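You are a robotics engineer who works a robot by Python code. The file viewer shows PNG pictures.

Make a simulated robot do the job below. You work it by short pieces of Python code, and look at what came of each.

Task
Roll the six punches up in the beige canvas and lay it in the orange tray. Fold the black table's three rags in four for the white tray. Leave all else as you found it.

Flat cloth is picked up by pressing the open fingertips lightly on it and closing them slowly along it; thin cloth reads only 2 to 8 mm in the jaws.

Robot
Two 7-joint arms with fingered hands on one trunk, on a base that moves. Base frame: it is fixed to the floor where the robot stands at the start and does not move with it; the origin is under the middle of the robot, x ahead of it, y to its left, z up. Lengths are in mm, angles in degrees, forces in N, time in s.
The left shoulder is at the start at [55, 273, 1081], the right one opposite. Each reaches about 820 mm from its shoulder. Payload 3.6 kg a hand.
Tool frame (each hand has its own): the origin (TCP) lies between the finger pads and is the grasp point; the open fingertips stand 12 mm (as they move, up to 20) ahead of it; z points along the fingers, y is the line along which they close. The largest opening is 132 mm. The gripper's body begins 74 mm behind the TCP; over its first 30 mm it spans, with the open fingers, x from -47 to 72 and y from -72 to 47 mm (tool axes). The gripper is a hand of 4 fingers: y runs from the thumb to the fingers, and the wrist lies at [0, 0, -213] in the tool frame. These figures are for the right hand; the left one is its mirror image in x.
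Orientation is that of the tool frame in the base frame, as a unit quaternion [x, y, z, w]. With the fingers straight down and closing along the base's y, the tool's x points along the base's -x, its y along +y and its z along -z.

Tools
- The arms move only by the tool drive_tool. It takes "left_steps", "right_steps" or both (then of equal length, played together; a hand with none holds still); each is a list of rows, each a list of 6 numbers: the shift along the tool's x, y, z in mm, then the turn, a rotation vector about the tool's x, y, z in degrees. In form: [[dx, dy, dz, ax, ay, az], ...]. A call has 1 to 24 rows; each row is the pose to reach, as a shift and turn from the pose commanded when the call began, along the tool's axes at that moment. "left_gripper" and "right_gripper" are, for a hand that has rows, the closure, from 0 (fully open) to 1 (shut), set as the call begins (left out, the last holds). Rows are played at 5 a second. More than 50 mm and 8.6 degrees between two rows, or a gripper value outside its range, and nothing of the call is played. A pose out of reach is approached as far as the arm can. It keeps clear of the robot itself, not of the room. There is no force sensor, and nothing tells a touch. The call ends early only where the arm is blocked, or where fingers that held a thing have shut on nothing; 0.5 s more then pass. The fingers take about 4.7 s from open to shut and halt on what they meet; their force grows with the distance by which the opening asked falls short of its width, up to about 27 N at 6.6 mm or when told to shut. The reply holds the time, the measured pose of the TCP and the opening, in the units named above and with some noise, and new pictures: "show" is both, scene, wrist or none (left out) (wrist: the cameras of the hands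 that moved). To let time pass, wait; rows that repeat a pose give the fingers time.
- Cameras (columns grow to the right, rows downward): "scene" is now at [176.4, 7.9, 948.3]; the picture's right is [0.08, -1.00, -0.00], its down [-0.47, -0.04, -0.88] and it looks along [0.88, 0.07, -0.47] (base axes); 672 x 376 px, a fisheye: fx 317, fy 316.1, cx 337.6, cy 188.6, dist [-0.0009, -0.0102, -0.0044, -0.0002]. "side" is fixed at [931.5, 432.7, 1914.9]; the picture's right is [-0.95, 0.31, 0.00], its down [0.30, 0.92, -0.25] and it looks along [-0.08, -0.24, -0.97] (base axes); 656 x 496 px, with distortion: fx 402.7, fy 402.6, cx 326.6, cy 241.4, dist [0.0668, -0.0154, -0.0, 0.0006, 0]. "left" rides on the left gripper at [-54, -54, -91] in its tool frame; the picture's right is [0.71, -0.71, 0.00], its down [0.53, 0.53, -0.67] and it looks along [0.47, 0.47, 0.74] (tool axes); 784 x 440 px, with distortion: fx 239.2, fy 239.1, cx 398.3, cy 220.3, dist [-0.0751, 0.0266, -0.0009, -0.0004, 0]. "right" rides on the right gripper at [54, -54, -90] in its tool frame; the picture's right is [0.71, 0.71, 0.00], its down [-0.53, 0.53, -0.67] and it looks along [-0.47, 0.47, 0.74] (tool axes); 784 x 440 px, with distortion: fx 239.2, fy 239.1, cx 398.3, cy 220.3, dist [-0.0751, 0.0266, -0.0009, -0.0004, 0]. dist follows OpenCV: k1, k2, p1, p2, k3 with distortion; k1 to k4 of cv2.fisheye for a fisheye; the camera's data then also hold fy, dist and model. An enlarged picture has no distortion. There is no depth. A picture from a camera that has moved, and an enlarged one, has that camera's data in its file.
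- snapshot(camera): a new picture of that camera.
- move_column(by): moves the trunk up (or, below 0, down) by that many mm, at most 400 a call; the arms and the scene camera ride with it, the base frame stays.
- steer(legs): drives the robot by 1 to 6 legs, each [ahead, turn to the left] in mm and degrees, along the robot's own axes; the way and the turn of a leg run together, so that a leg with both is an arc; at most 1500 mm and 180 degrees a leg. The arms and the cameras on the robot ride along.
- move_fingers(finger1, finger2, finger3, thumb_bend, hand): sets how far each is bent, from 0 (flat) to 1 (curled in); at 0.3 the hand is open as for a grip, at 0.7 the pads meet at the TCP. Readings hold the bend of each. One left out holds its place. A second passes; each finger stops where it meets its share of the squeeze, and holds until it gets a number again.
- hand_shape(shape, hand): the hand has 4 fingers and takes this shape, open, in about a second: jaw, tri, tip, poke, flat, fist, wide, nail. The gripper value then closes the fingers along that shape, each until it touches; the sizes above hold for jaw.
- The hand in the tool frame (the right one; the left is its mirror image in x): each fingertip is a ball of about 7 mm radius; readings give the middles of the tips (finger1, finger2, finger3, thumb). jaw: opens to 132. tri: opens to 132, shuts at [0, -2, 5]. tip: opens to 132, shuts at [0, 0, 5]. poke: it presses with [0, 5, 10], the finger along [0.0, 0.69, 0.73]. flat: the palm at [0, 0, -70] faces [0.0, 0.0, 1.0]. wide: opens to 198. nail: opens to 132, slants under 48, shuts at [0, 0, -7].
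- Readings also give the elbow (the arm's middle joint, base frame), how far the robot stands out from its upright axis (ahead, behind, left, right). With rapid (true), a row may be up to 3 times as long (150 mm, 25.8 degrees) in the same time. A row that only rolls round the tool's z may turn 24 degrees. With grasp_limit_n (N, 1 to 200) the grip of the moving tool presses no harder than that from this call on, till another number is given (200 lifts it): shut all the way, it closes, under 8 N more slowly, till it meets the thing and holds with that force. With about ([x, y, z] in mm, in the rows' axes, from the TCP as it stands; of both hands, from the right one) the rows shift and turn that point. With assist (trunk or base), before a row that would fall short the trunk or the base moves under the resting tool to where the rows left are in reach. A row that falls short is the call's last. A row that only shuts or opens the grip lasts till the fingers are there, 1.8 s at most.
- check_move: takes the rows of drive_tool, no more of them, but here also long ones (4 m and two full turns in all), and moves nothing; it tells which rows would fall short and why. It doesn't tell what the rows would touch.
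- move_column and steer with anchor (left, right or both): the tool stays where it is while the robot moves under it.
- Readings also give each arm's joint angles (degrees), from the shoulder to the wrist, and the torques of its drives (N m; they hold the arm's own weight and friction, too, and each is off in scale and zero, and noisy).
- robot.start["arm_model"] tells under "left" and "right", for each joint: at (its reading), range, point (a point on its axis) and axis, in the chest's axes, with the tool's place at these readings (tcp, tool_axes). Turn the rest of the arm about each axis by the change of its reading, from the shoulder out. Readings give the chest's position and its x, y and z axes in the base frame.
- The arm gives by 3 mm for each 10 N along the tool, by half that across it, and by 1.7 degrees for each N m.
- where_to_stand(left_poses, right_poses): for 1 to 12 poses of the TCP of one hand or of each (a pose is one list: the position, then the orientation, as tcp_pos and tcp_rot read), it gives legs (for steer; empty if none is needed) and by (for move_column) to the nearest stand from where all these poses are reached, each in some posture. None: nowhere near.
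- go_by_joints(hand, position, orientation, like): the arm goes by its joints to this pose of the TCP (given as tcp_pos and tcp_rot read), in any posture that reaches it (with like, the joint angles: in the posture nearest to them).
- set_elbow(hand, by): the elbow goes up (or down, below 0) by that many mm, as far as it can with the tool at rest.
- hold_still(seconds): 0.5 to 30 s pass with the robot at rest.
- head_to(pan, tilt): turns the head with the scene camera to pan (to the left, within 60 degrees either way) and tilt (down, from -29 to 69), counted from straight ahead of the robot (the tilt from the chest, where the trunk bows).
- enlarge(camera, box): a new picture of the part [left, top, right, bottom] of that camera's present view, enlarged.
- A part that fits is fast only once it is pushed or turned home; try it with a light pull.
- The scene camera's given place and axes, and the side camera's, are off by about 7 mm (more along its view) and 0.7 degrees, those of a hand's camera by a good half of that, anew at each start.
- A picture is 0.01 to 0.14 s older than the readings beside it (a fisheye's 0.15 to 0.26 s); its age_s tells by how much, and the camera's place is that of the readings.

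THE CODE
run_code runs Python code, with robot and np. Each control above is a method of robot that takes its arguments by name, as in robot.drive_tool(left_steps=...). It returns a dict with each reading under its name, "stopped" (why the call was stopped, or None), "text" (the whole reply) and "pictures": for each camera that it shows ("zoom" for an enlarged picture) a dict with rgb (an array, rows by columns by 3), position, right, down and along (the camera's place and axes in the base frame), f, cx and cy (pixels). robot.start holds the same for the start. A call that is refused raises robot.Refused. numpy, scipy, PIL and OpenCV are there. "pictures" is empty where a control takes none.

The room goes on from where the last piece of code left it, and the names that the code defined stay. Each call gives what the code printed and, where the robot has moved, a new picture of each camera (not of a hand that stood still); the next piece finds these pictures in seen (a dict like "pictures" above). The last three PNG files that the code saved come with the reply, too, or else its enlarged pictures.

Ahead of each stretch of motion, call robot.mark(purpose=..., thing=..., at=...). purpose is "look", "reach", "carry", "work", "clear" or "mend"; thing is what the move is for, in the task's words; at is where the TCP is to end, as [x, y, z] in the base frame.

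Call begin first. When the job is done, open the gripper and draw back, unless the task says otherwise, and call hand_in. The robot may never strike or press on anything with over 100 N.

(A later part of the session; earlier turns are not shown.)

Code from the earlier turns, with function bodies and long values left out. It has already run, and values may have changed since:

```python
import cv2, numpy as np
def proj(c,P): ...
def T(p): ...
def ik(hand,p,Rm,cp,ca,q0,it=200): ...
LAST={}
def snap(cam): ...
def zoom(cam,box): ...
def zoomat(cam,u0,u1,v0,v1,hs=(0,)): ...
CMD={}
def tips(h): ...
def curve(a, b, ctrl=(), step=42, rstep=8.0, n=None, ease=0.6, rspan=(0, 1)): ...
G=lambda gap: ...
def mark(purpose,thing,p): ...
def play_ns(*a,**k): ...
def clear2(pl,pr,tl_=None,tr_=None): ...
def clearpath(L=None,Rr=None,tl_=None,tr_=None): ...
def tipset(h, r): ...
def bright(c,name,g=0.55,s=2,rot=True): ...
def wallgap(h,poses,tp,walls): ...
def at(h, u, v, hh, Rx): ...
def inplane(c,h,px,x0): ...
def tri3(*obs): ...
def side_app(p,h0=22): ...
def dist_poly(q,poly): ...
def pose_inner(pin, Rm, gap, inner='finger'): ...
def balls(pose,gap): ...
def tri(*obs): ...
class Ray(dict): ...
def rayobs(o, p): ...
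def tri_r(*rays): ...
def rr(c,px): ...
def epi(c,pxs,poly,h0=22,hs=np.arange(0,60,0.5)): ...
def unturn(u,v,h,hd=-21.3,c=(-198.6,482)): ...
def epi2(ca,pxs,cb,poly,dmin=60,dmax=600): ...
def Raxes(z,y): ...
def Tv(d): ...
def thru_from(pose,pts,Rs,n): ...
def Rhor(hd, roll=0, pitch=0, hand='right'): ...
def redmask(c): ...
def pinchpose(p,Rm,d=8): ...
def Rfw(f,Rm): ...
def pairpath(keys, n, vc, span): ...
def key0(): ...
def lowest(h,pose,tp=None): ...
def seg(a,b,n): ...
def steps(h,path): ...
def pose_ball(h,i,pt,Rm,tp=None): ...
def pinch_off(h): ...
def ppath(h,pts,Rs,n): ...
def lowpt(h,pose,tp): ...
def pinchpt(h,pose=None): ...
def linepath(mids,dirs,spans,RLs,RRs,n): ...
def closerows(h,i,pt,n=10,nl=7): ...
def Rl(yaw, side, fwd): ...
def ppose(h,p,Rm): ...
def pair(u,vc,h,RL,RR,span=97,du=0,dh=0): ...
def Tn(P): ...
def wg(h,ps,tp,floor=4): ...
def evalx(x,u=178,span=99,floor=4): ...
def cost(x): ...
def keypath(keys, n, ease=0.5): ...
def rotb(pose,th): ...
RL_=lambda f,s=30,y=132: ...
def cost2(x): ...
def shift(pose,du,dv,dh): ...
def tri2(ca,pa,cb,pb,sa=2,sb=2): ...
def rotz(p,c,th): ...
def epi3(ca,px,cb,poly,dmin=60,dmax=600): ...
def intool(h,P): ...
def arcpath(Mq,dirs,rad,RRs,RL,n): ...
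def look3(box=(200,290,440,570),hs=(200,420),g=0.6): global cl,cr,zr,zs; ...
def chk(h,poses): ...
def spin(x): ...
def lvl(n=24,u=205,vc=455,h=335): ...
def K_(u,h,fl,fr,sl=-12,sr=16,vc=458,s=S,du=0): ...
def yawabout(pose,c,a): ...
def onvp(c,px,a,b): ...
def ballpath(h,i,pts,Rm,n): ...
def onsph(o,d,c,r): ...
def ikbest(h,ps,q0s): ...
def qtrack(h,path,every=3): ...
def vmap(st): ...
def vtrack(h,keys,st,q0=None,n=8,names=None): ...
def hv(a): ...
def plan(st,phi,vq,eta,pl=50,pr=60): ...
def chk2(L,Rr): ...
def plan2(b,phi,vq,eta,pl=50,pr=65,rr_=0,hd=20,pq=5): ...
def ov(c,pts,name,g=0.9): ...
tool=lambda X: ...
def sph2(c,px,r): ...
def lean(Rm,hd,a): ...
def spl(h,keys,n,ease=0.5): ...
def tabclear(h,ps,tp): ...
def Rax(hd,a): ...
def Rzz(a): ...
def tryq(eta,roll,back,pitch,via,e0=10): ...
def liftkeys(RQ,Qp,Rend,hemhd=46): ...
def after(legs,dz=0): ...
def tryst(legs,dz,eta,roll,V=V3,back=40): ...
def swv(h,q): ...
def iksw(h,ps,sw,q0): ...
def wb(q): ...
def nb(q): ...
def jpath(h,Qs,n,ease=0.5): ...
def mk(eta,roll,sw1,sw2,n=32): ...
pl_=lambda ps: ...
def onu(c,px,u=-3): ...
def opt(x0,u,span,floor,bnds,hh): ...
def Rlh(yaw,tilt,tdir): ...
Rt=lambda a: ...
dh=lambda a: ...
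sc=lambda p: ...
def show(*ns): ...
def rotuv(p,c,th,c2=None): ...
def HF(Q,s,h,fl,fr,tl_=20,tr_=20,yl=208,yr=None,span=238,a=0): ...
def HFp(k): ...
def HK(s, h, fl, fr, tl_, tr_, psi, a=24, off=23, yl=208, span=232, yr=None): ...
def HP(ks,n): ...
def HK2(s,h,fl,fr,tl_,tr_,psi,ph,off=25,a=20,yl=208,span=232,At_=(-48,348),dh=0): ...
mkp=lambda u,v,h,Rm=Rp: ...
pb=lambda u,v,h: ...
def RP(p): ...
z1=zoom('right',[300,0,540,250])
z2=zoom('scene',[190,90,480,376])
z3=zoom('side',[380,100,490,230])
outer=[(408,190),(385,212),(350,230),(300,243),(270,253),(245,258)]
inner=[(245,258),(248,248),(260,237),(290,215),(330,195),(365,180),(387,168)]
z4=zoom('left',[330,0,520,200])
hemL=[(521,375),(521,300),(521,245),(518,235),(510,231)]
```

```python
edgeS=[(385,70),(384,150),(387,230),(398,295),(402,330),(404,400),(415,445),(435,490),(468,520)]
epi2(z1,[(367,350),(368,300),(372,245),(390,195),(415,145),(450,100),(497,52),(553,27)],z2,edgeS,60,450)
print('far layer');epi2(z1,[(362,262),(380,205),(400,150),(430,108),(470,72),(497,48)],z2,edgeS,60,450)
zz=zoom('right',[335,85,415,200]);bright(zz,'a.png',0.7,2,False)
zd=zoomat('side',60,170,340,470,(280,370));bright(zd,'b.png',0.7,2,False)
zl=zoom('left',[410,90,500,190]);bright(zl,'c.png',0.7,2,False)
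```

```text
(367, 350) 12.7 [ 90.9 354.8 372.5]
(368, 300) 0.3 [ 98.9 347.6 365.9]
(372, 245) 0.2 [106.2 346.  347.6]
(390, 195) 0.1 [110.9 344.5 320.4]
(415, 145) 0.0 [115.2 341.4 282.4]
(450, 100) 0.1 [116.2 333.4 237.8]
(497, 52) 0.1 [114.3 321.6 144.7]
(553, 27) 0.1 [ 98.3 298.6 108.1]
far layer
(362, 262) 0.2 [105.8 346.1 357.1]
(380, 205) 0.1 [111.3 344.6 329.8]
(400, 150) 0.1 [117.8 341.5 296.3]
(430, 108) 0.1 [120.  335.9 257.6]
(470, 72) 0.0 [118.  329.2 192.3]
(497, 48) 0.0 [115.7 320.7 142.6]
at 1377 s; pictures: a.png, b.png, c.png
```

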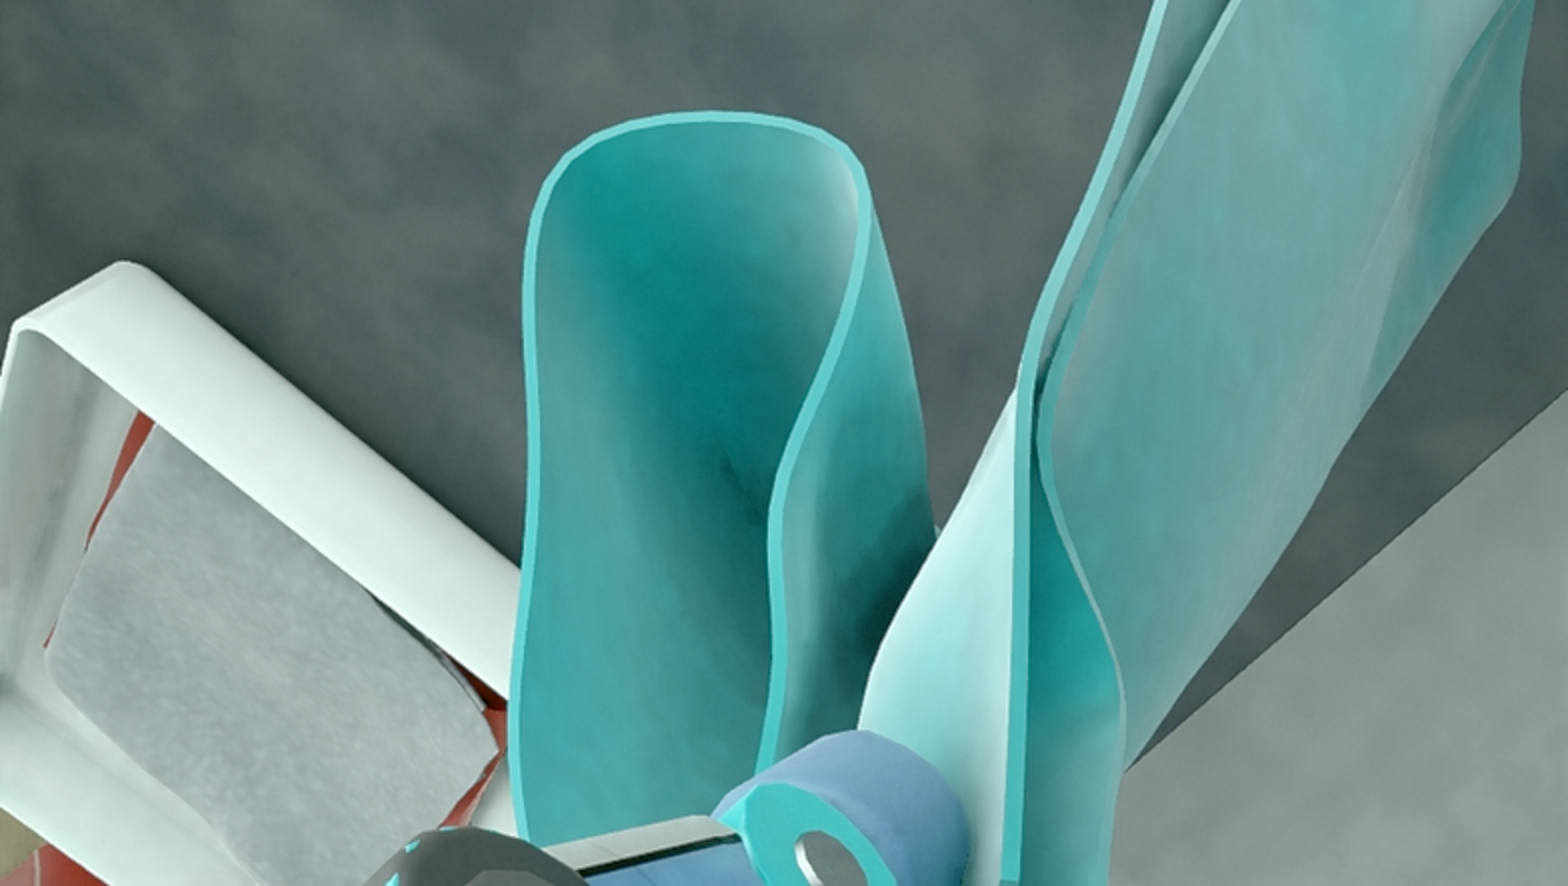

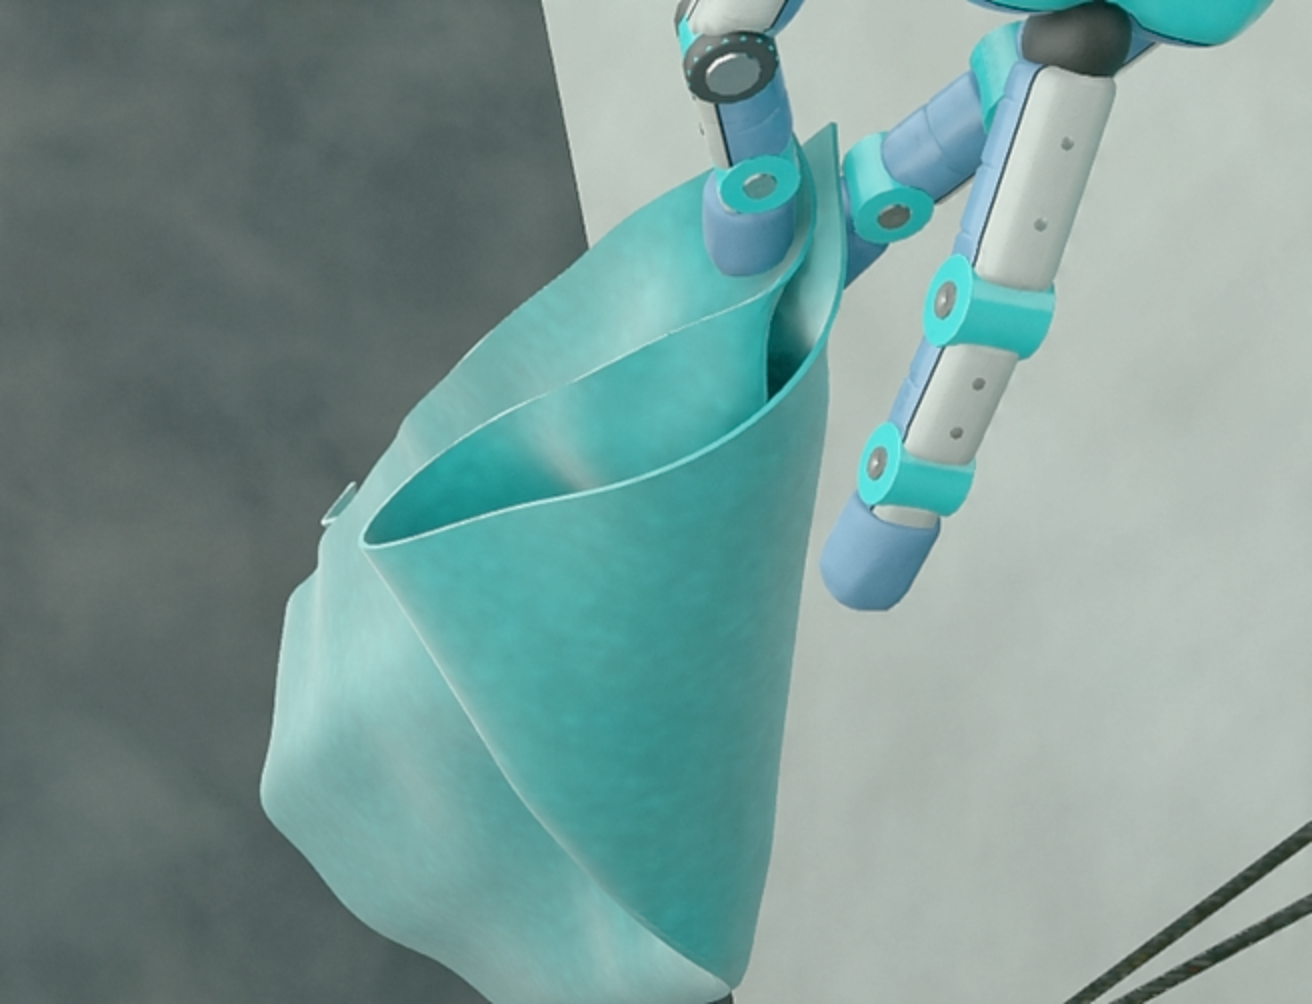

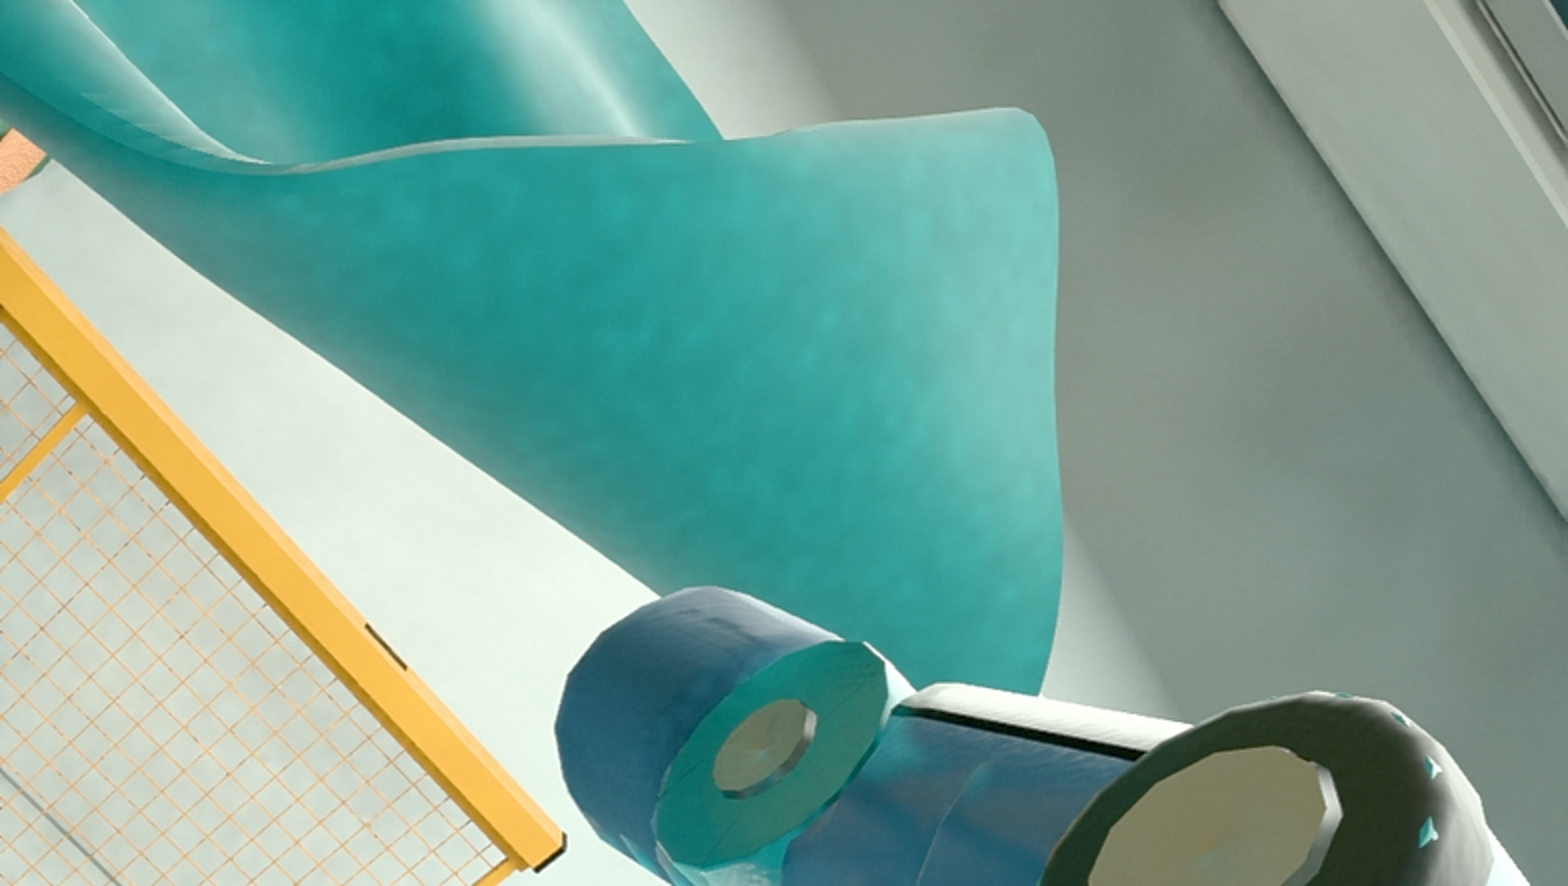

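```python
print(LAST['left_fingertips'],LAST['right_fingertips'],pinchpt('right'),T(LAST['right_elbow']),T(LAST['left_elbow']))
```

```text
[[-94.8, 0.2, -11.1], [0.6, 32.4, 5.1], [96.4, -0.1, -9.5], [-0.3, -32.4, 4.7]] [[74.6, -0.1, 4.4], [-0.2, 5.1, 8.5], [-76.1, 0.2, 3.9], [0.4, -6.6, 6.6]] [ 87.6 374.  359. ] [-104.4   73.   508.9] [-187.1  957.   257.1]
at 1377 s; pictures: none, as the robot has not moved
```

```python
Qp0=pinchpt('right');RR0=CMD['right'][1]
Mp0=np.array([128.,399,290])
def rspin(pos,psi): return ppose('right',pos,Rzz(psi)*RR0)
def spinpt(p,pos,psi):
    a=np.radians(psi);d=np.array(p,float)-Qp0;return np.array(pos)+np.array([d[0]*np.cos(a)-d[1]*np.sin(a),d[0]*np.sin(a)+d[1]*np.cos(a),d[2]])
tLa=tipset('left',[95,29,96,29]);tLc_=tipset('left',[76,6,76,6])
print('clearance in present frame: rows heading, cols roll')
for pitch in (-10,0,12):
  for hd in (140,150,160):
    out=[]
    for roll in (-20,-10,0,10,20,30):
        ps=pinchpose(Mp0,Rhor(hd,roll,pitch,'left'),6)
        out.append(int(min(clear2(ps,CMD['right'],tLa)[0],clear2(ps,CMD['right'],tLc_)[0])))
    print(pitch,hd,out)
ps=pinchpose(Mp0,Rhor(150,-20,0,'left'),6);print(Tn(ps[0]+ps[1].apply(tLa)).round(0))
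for pos in [(88,374,359),(40,420,359),(0,450,359),(-20,480,359),(20,500,359)]:
    for psi in (60,75,90):
        path=seg(CMD['right'],rspin(pos,psi),10)
        cp=np.array(LAST['chest position']);ca=LAST['chest axes'];q=np.array(LAST['right_joint angles'])
        for p_,R_ in path: q,e=ik('right',p_,R_,cp,ca,q)
        print(pos,psi,q.round(0),round(e,1),chk2(None,path)[:110])
```

```text
clearance in present frame: rows heading, cols roll
-10 140 [48, 35, 20, 7, 3, 6]
-10 150 [50, 39, 24, 12, 7, 11]
-10 160 [52, 41, 29, 17, 12, 15]
0 140 [46, 33, 17, 2, -9, -1]
0 150 [44, 37, 20, 4, -5, 1]
0 160 [40, 37, 23, 8, 0, 5]
12 140 [35, 32, 19, 4, -8, -9]
12 150 [31, 30, 20, 5, -9, -6]
12 160 [27, 29, 21, 4, -10, -4]
[[124. 364. 201.]
 [142. 423. 280.]
 [158. 420. 380.]
 [114. 375. 300.]]
(88, 374, 359) 60 [  88.   19.  -40.   65.   90. -106. -170.] 22.5 right hand would fall short: row 10 (row 10: joint 7 at its end (1 is at the shoulder); short by 1.0 mm and 3.
(88, 374, 359) 75 [  90.   15.  -39.   57.   90. -111. -170.] 84.3 right hand would fall short: row 8, 9, 10 (row 8: joint 7 at its end (1 is at the shoulder); short by 0.0 mm a
(88, 374, 359) 90 [  93.   13.  -41.   48.   91. -113. -170.] 148.2 right hand would fall short: row 7, 8, 9, 10 (row 7: joint 7 at its end (1 is at the shoulder); short by 1.0 m
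(40, 420, 359) 60 [  96.   25.  -59.   77.  107.  -91. -166.] 0.0 every row is in reach
(40, 420, 359) 75 [  87.   12.  -37.   70.   90. -111. -170.] 38.6 right hand would fall short: row 10 (row 10: joint 7 at its end (1 is at the shoulder); short by 8.0 mm and 9.
(40, 420, 359) 90 [  90.   10.  -38.   62.   92. -113. -170.] 98.6 right hand would fall short: row 8, 9, 10 (row 8: joint 7 at its end (1 is at the shoulder); short by 7.0 mm a
(0, 450, 359) 60 [  97.   23.  -58.   85.  107.  -88. -157.] 0.0 every row is in reach
(0, 450, 359) 75 [  87.   11.  -39.   78.   93. -108. -170.] 5.9 every row is in reach
(0, 450, 359) 90 [  88.    7.  -37.   71.   92. -113. -170.] 63.8 right hand would fall short: row 9, 10 (row 9: joint 7 at its end (1 is at the shoulder); short by 11.0 mm and
(-20, 480, 359) 60 [  98.   20.  -59.   86.  107.  -87. -153.] 0.0 every row is in reach
(-20, 480, 359) 75 [  98.   17.  -57.   79.  108.  -92. -170.] 0.3 every row is in reach
(-20, 480, 359) 90 [  89.    3.  -37.   72.   91. -113. -170.] 49.2 right hand would fall short: row 9, 10 (row 9: joint 7 at its end (1 is at the shoulder); short by 7.0 mm and 
(20, 500, 359) 60 [ 101.   14.  -59.   71.  106.  -88. -161.] 0.0 every row is in reach
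(20, 500, 359) 75 [  93.    3.  -41.   63.   90. -105. -170.] 25.8 right hand would fall short: row 10 (row 10: joint 7 at its end (1 is at the shoulder); short by 7.0 mm and 4.
(20, 500, 359) 90 [  96.   -0.  -39.   55.   90. -110. -170.] 88.5 right hand would fall short: row 8, 9, 10 (row 8: joint 7 at its end (1 is at the shoulder); short by 6.0 mm a
at 1377 s; pictures: scene, side
```

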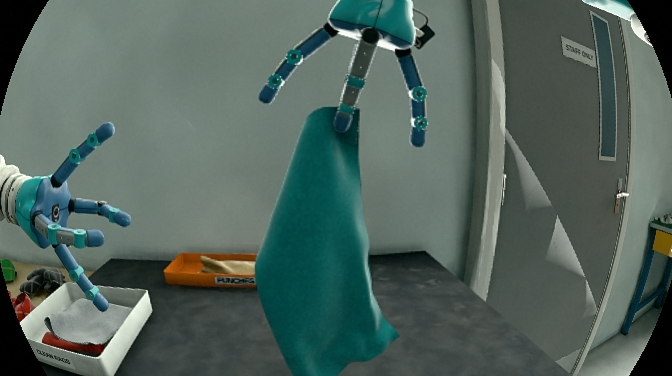

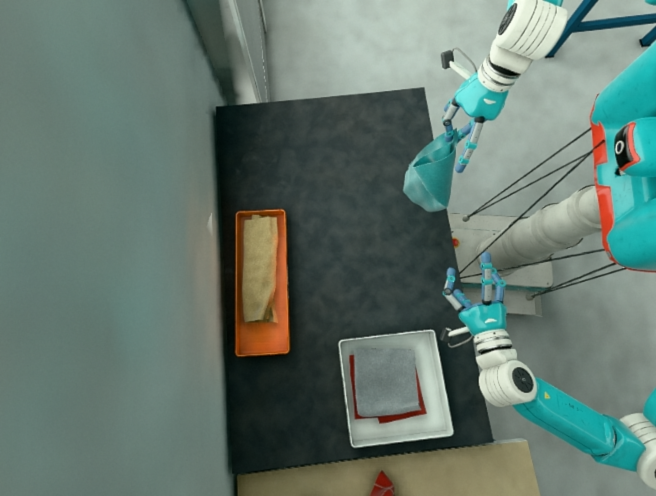

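```python
cp=np.array(LAST['chest position']);ca=LAST['chest axes']
for pos,psi in [((10,455,359),68),((-10,455,359),70),((-20,440,359),68),((-30,460,359),75)]:
    Mp=spinpt(Mp0,pos,psi);Rr=seg(CMD['right'],rspin(pos,psi),12)
    for hd0 in (145,155):
        hd=hd0+psi;RM=Rhor(hd,0,0,'left');pre=pinchpose(Mp-hv(hd)*75,RM,6)
        L=curve(CMD['left'],pre,n=12)+seg(pre,pinchpose(Mp,RM,6),2)
        q=np.array(LAST['left_joint angles'])
        qs=[]
        for p_,R_ in L: q,e=ik('left',p_,R_,cp,ca,q);qs.append(q.round(0))
        print(pos,psi,hd0,Mp.round(0),qs[11],qs[-1],round(e,1),chk2(L,Rr)[:150],min(clearpath(L,Rr,tLa)))
```

```text
(10, 455, 359) 68 145 [  2. 502. 290.] [ 71.  40. -77.  49.  -8. 113. -16.] [ 68.  46. -77.  74.  -8.  96. -15.] 0.1 every row is in reach 19
(10, 455, 359) 68 155 [  2. 502. 290.] [ 47.  36. -26.  64. -38. 110.   9.] [ 41.  34. -27.  82. -40.  97.  14.] 0.0 every row is in reach 21
(-10, 455, 359) 70 145 [-20. 502. 290.] [ 52.  36. -36.  62. -32. 113.   4.] [ 46.  37. -37.  82. -33.  99.  10.] 0.0 every row is in reach 19
(-10, 455, 359) 70 155 [-20. 502. 290.] [ 42.  39. -25.  75. -37. 104.  11.] [ 37.  36. -26.  90. -40.  92.  16.] 0.0 every row is in reach 21
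(-20, 440, 359) 68 145 [-28. 487. 290.] [ 53.  34. -36.  62. -34. 113.   5.] [ 46.  34. -37.  82. -35.  99.  11.] 0.0 every row is in reach 19
(-20, 440, 359) 68 155 [-28. 487. 290.] [ 43.  37. -26.  75. -38. 104.  12.] [ 38.  34. -28.  90. -41.  92.  16.] 0.0 every row is in reach 21
(-30, 460, 359) 75 145 [-44. 506. 290.] [ 42.  38. -26.  77. -36. 106.  12.] [ 37.  36. -28.  93. -39.  94.  16.] 0.0 every row is in reach 19
(-30, 460, 359) 75 155 [-44. 506. 290.] [ 33.  43. -21.  88. -37.  96.  14.] [ 31.  40. -24. 100. -41.  84.  18.] 0.0 every row is in reach 21
at 1377 s; pictures: scene, side
```

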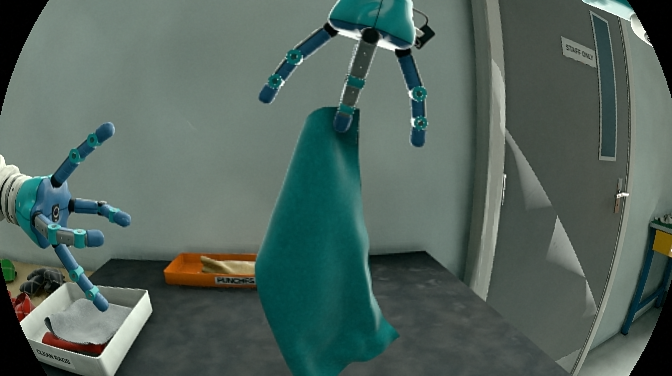

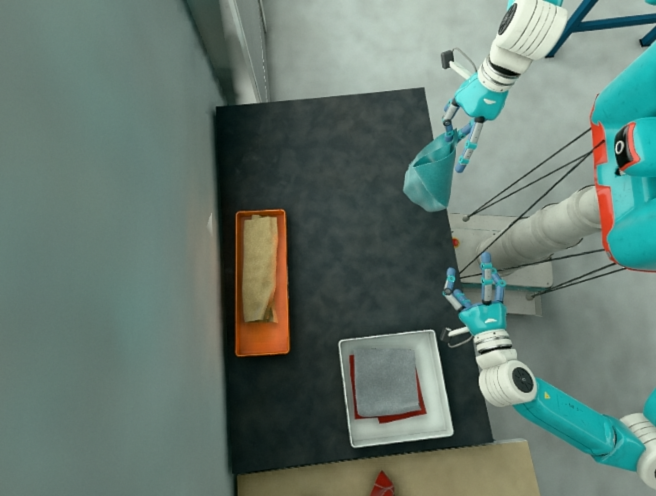

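```python
pos,psi=(-5,455,359),70
Mp=spinpt(Mp0,pos,psi);hd=223;RM=Rhor(hd,0,0,'left');pre=pinchpose(Mp-hv(hd)*75,RM,6)
Rr=curve(CMD['right'],rspin(pos,psi),n=14);L=curve(CMD['left'],pre,n=14)
r=chk2(L,Rr);print(r,steps('left',L),steps('right',Rr),min(clearpath(L,Rr)))
if r.startswith('every'):
    mark('reach','teal rag',pinchpose(Mp,RM,6)[0]);play_ns(L,Rr)
    zz=zoom('right',[325,75,425,210]);bright(zz,'a.png',0.7,2,False)
    zd=zoomat('side',-70,70,430,570,(260,370));bright(zd,'b.png',0.7,2,False)
    zl=zoom('left',[290,60,510,260]);bright(zl,'c.png',0.7,2,False)
```

```text
every row is in reach (np.float64(5.1), np.float64(4.0)) (np.float64(9.4), np.float64(5.5)) 68
left tcp [ 44.4 556.4 290. ] err [-0.2 -0.3  0. ] rot err 0.3 gap 51.2 tip h [195.2 290.5 386.4 289.8] q [ 44.  38. -26.  71. -37. 107.  10.]
right tcp [ -4.1 451.7 366.3] err [ 0.2 -0.4  0.3] rot err 0.4 gap 0.0 tip h [341.6 357.3 383.6 361.1] q [  96.   21.  -57.   82.  108.  -92. -168.]
at 1383 s; pictures: scene, right, left, side, a.png, b.png, c.png
```

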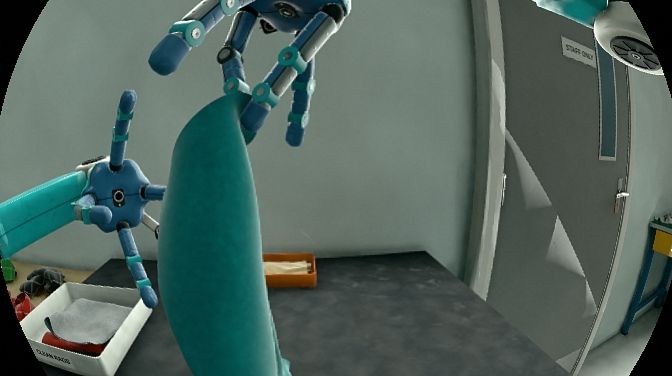

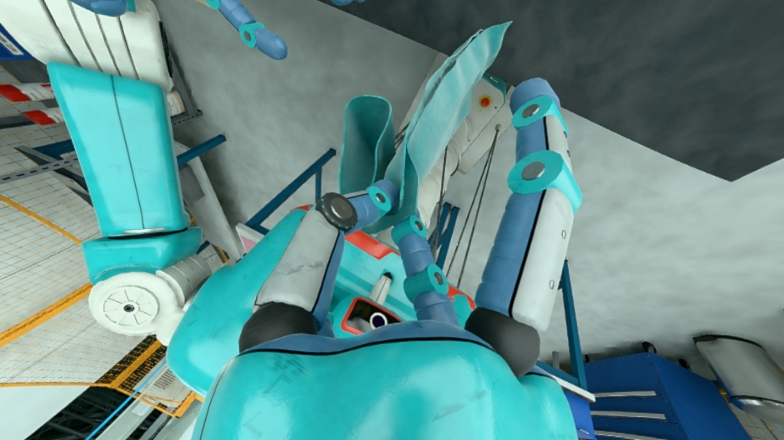

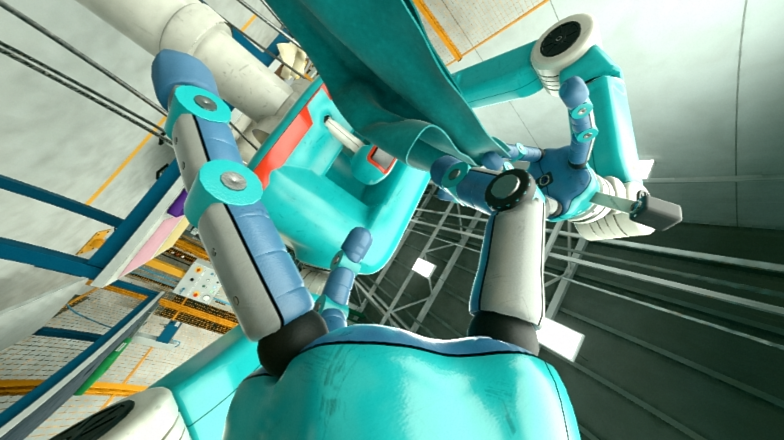

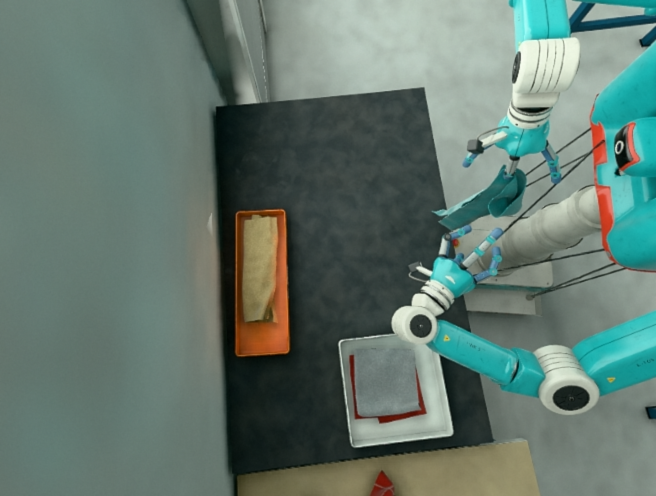

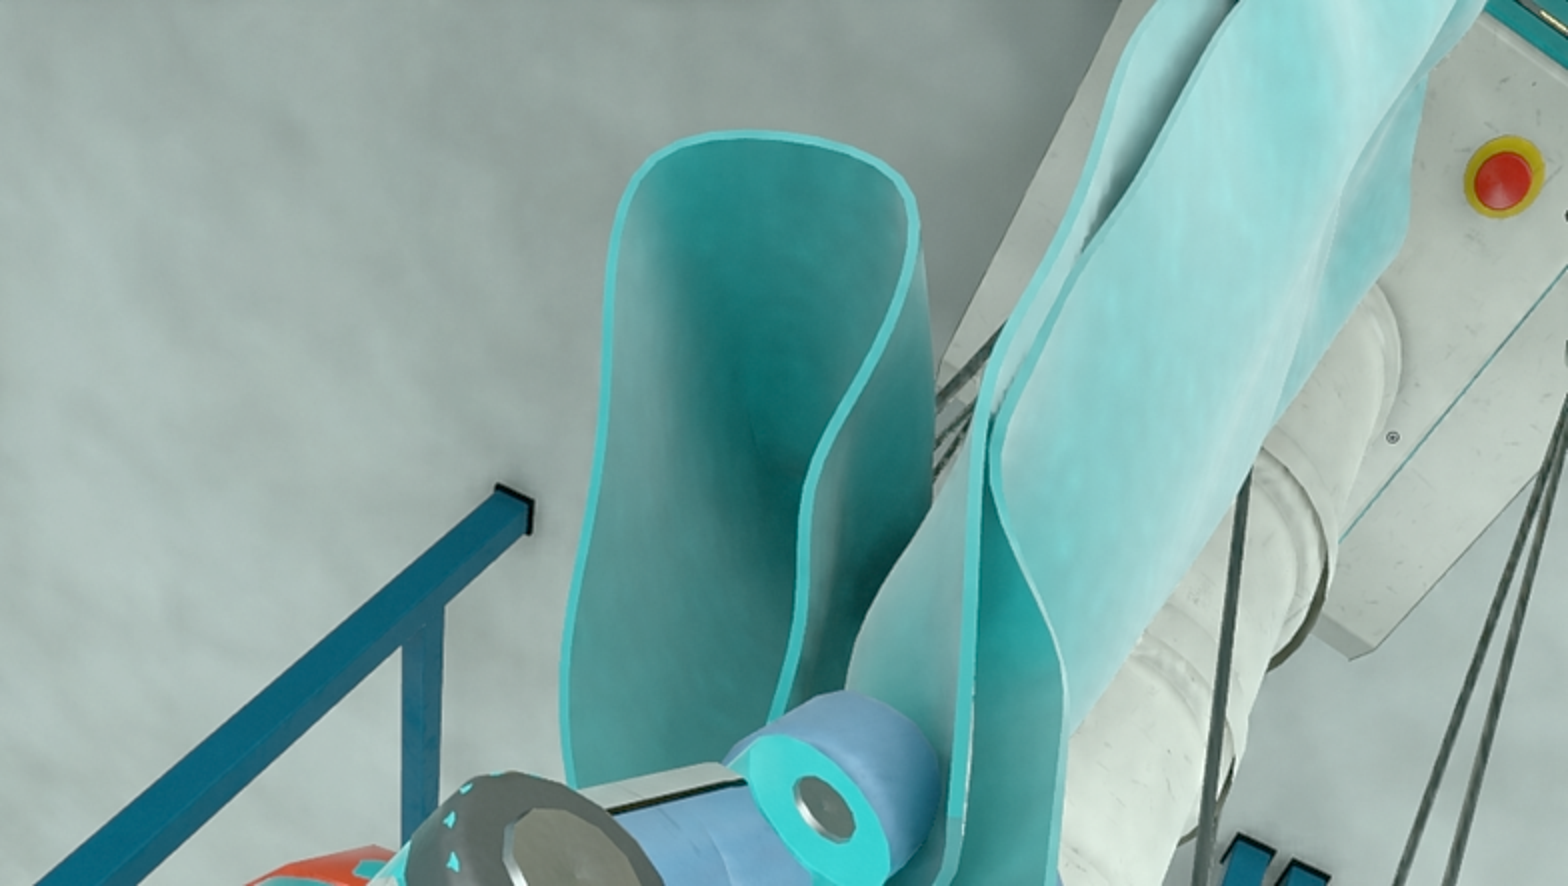

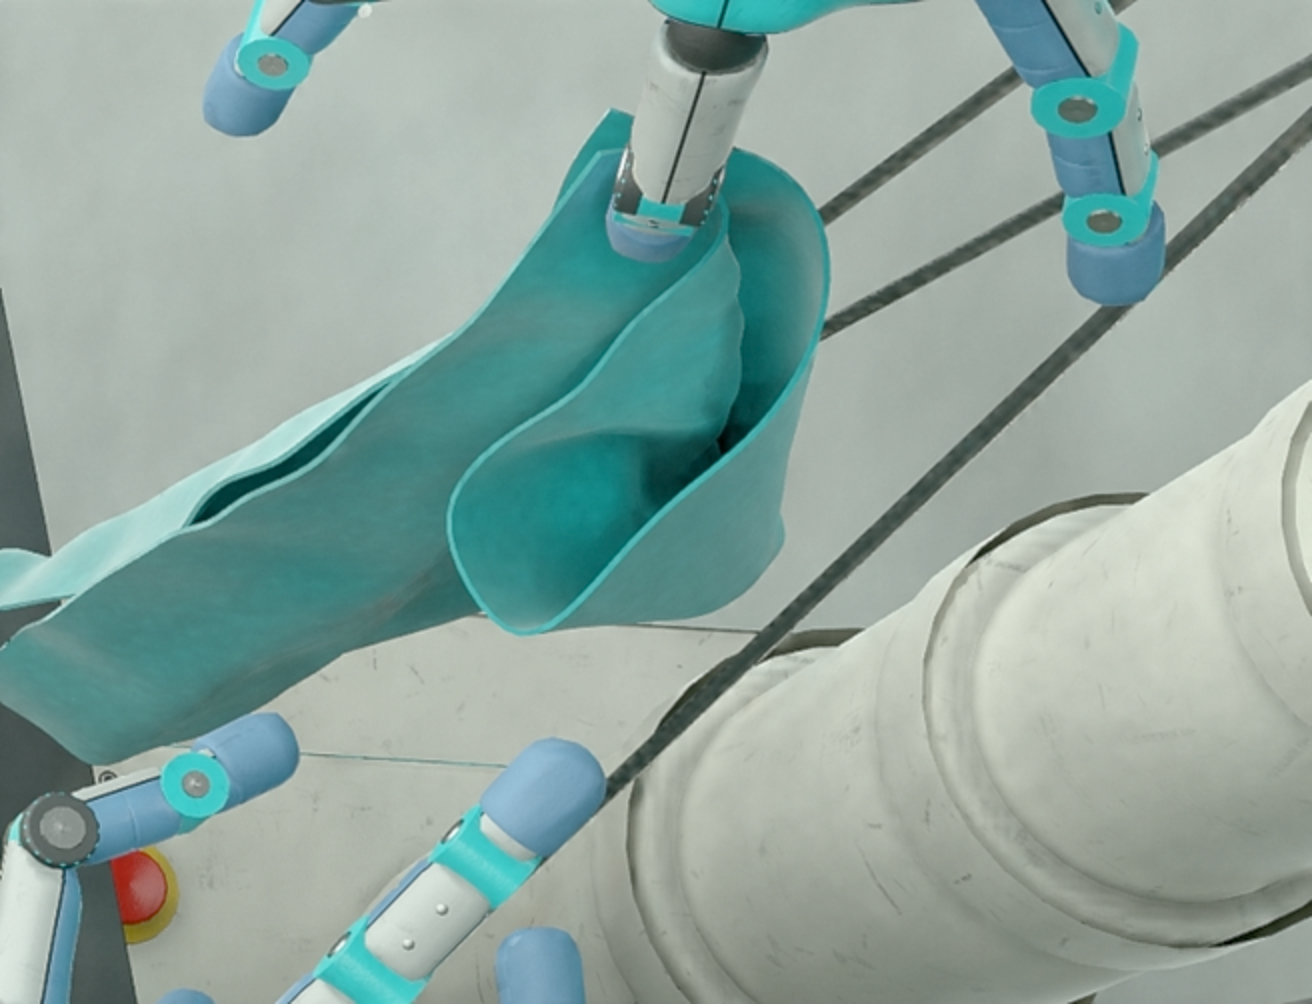

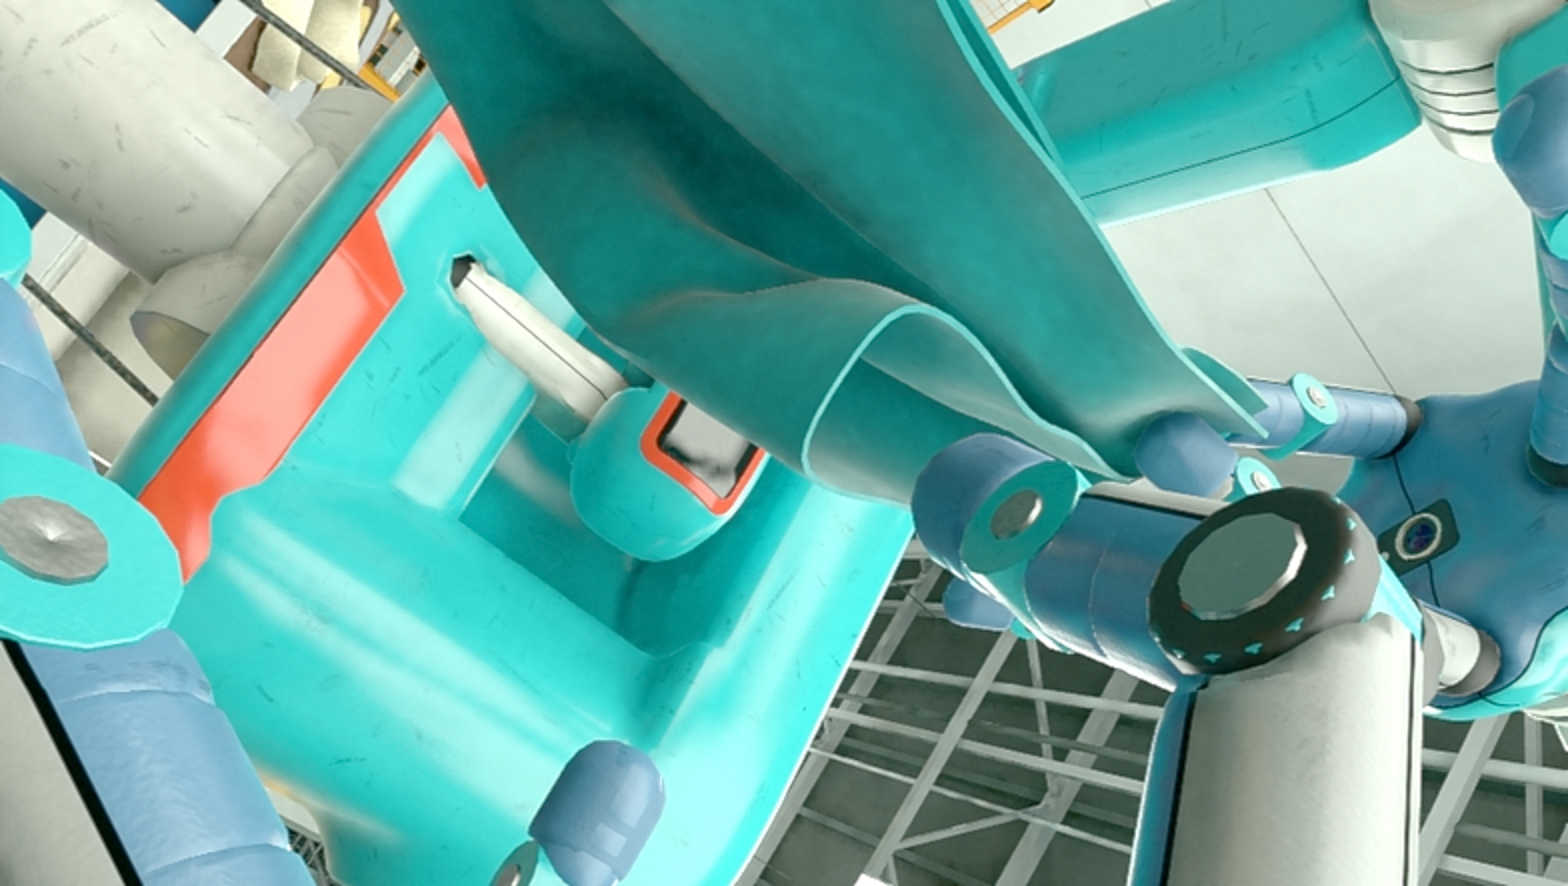

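```python
hemL=[(910,503),(850,494),(815,483),(805,462),(815,420),(850,360),(890,318),(915,308),(950,320),(990,360),(1030,415),(1080,440),(1130,478)]
hemR=[(570,780),(563,700),(592,520),(606,350),(618,215),(650,160),(750,133),(850,150),(905,190),(912,250),(870,370),(812,470),(800,620),(775,715)]
hemD=[(825,280),(810,360),(740,440),(620,560),(570,615),(530,633),(490,615),(452,540),(470,470),(530,420),(600,370),(660,295),(720,225)]
print('left ray on side');epi2(zl,sc(hemL[:4]),zd,sc(hemD[:7]),100,260);epi2(zl,sc(hemL[4:7]),zd,sc(hemD[5:9]),100,260);epi2(zl,sc(hemL[7:]),zd,sc(hemD[7:]),100,260)
print('left ray on right');epi2(zl,sc(hemL[:4]),zz,sc(hemR[:7]),100,260);epi2(zl,sc(hemL[4:7]),zz,sc(hemR[5:10]),100,260);epi2(zl,sc(hemL[7:]),zz,sc(hemR[8:]),100,260)
print('long edge');epi2(zl,sc([(1262,432),(1185,355),(1130,285),(1080,200),(1010,110),(945,5)]),zd,sc([(600,152),(555,210),(490,300),(420,355),(330,450),(230,505),(120,560),(0,645)]),100,300)
print('told tips in side px',(2*proj(zd,np.r_[tips('left'),tips('right')])).round(0))
print(T(tips('left')).round(0))
```

```text
left ray on side
[455.0, 251.5] 0.0 [ -6.1 502.6 319.4]
[425.0, 247.0] 1.6 [  5.  514.2 302.8]
[407.5, 241.5] 8.9 [  1.6 515.5 297.9]
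[402.5, 231.0] 5.7 [  0.6 513.6 294.8]
[407.5, 210.0] 0.5 [  9.3 511.  288.9]
[425.0, 180.0] 0.2 [ 14.5 502.5 286.4]
[445.0, 159.0] 0.3 [ 17.2 494.3 287.1]
[457.5, 154.0] 0.3 [ 18.4 490.8 289.2]
[475.0, 160.0] 0.2 [ 18.9 488.1 294.9]
[495.0, 180.0] 0.4 [ 22.3 489.8 302.7]
[515.0, 207.5] 0.1 [ 26.9 494.2 311.2]
[540.0, 220.0] 0.0 [  6.3 475.9 336.3]
[565.0, 239.0] 0.0 [ 24.3 486.2 336.3]
left ray on right
[455.0, 251.5] 0.5 [ 11.3 511.  309.9]
[425.0, 247.0] 0.1 [  6.7 515.  302. ]
[407.5, 241.5] 0.1 [  5.1 517.  296.4]
[402.5, 231.0] 0.3 [  6.2 516.  292.6]
[407.5, 210.0] 0.8 [  8.9 510.8 289.1]
[425.0, 180.0] 0.8 [ 12.  501.1 287.4]
[445.0, 159.0] 0.4 [ 12.3 491.3 289. ]
[457.5, 154.0] 8.9 [ 14. 488. 291.]
[475.0, 160.0] 10.1 [ 16.2 486.3 296.2]
[495.0, 180.0] 0.3 [ 12.5 483.1 308. ]
[515.0, 207.5] 0.6 [  7.1 480.7 323.6]
[540.0, 220.0] 0.5 [ 10.6 478.9 333.3]
[565.0, 239.0] 0.2 [  7.7 474.2 349.8]
long edge
[631.0, 216.0] 0.7 [ 30.4 464.8 351.5]
[592.5, 177.5] 4.2 [ 21.9 460.2 335.2]
[565.0, 142.5] 2.7 [ 15.8 454.9 322. ]
[540.0, 100.0] 0.0 [ -1.6 436.5 314. ]
[505.0, 55.0] 0.0 [-20.7 419.2 299.8]
[472.5, 2.5] 0.0 [ 24.8 459.5 265.7]
told tips in side px [[ 197. 1009.]
 [ 544.  949.]
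 [ 572.  763.]
 [ 271.  741.]
 [ 275.  123.]
 [ 691.  194.]
 [1142.  282.]
 [ 678.  233.]]
[[ 53. 564. 195.]
 [ 19. 577. 291.]
 [ 51. 563. 386.]
 [ 63. 530. 290.]]
at 1383 s; pictures: none, as the robot has not moved
```

```python
Mt=np.array([-9.,498,294.5]);RM=Rhor(217,1,0,'left');tgt=pinchpose(Mt,RM,6)
L=curve(CMD['left'],tgt,ctrl=[pinchpose((32,511,293),RM,6)[0]],n=11)
tLa=tipset('left',[95,28,96,28])
print(clearpath(L,None,tLa),clear2(tgt,CMD['right'],tLc_),chk2(L,None))
print([T(x[0]+x[1].apply(tLa[3])).round(0).tolist() for x in L[3:]])
if min(clearpath(L,None,tLa))>=10:
    play_ns(L,None,gl=G(43))
    zz=zoom('right',[300,60,440,215]);bright(zz,'a.png',0.7,2,False)
    zd=zoomat('side',-70,70,430,570,(260,370));bright(zd,'b.png',0.7,2,False)
    zl=zoom('left',[300,90,500,280]);bright(zl,'c.png',0.7,2,False)
```

```text
[62, 55, 48, 41, 33, 26, 19, 14, 11, 10, 10] (np.float64(16.0207769408333), array([ -6., 498., 370.]), array([  9., 471., 378.])) every row is in reach
[[49.0, 506.0, 292.0], [44.0, 500.0, 292.0], [39.0, 494.0, 293.0], [33.0, 488.0, 293.0], [27.0, 484.0, 293.0], [20.0, 481.0, 294.0], [14.0, 478.0, 294.0], [8.0, 476.0, 294.0]]
left tcp [ -4.6 501.2 294. ] err [-0.3 -0.4 -0.5] rot err 0.3 gap 43.6 tip h [199.9 293.9 387.8 293.2] q [ 44.  33. -29.  81. -38. 101.  15.]
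at 1386 s; pictures: scene, left, side, a.png, b.png, c.png
```

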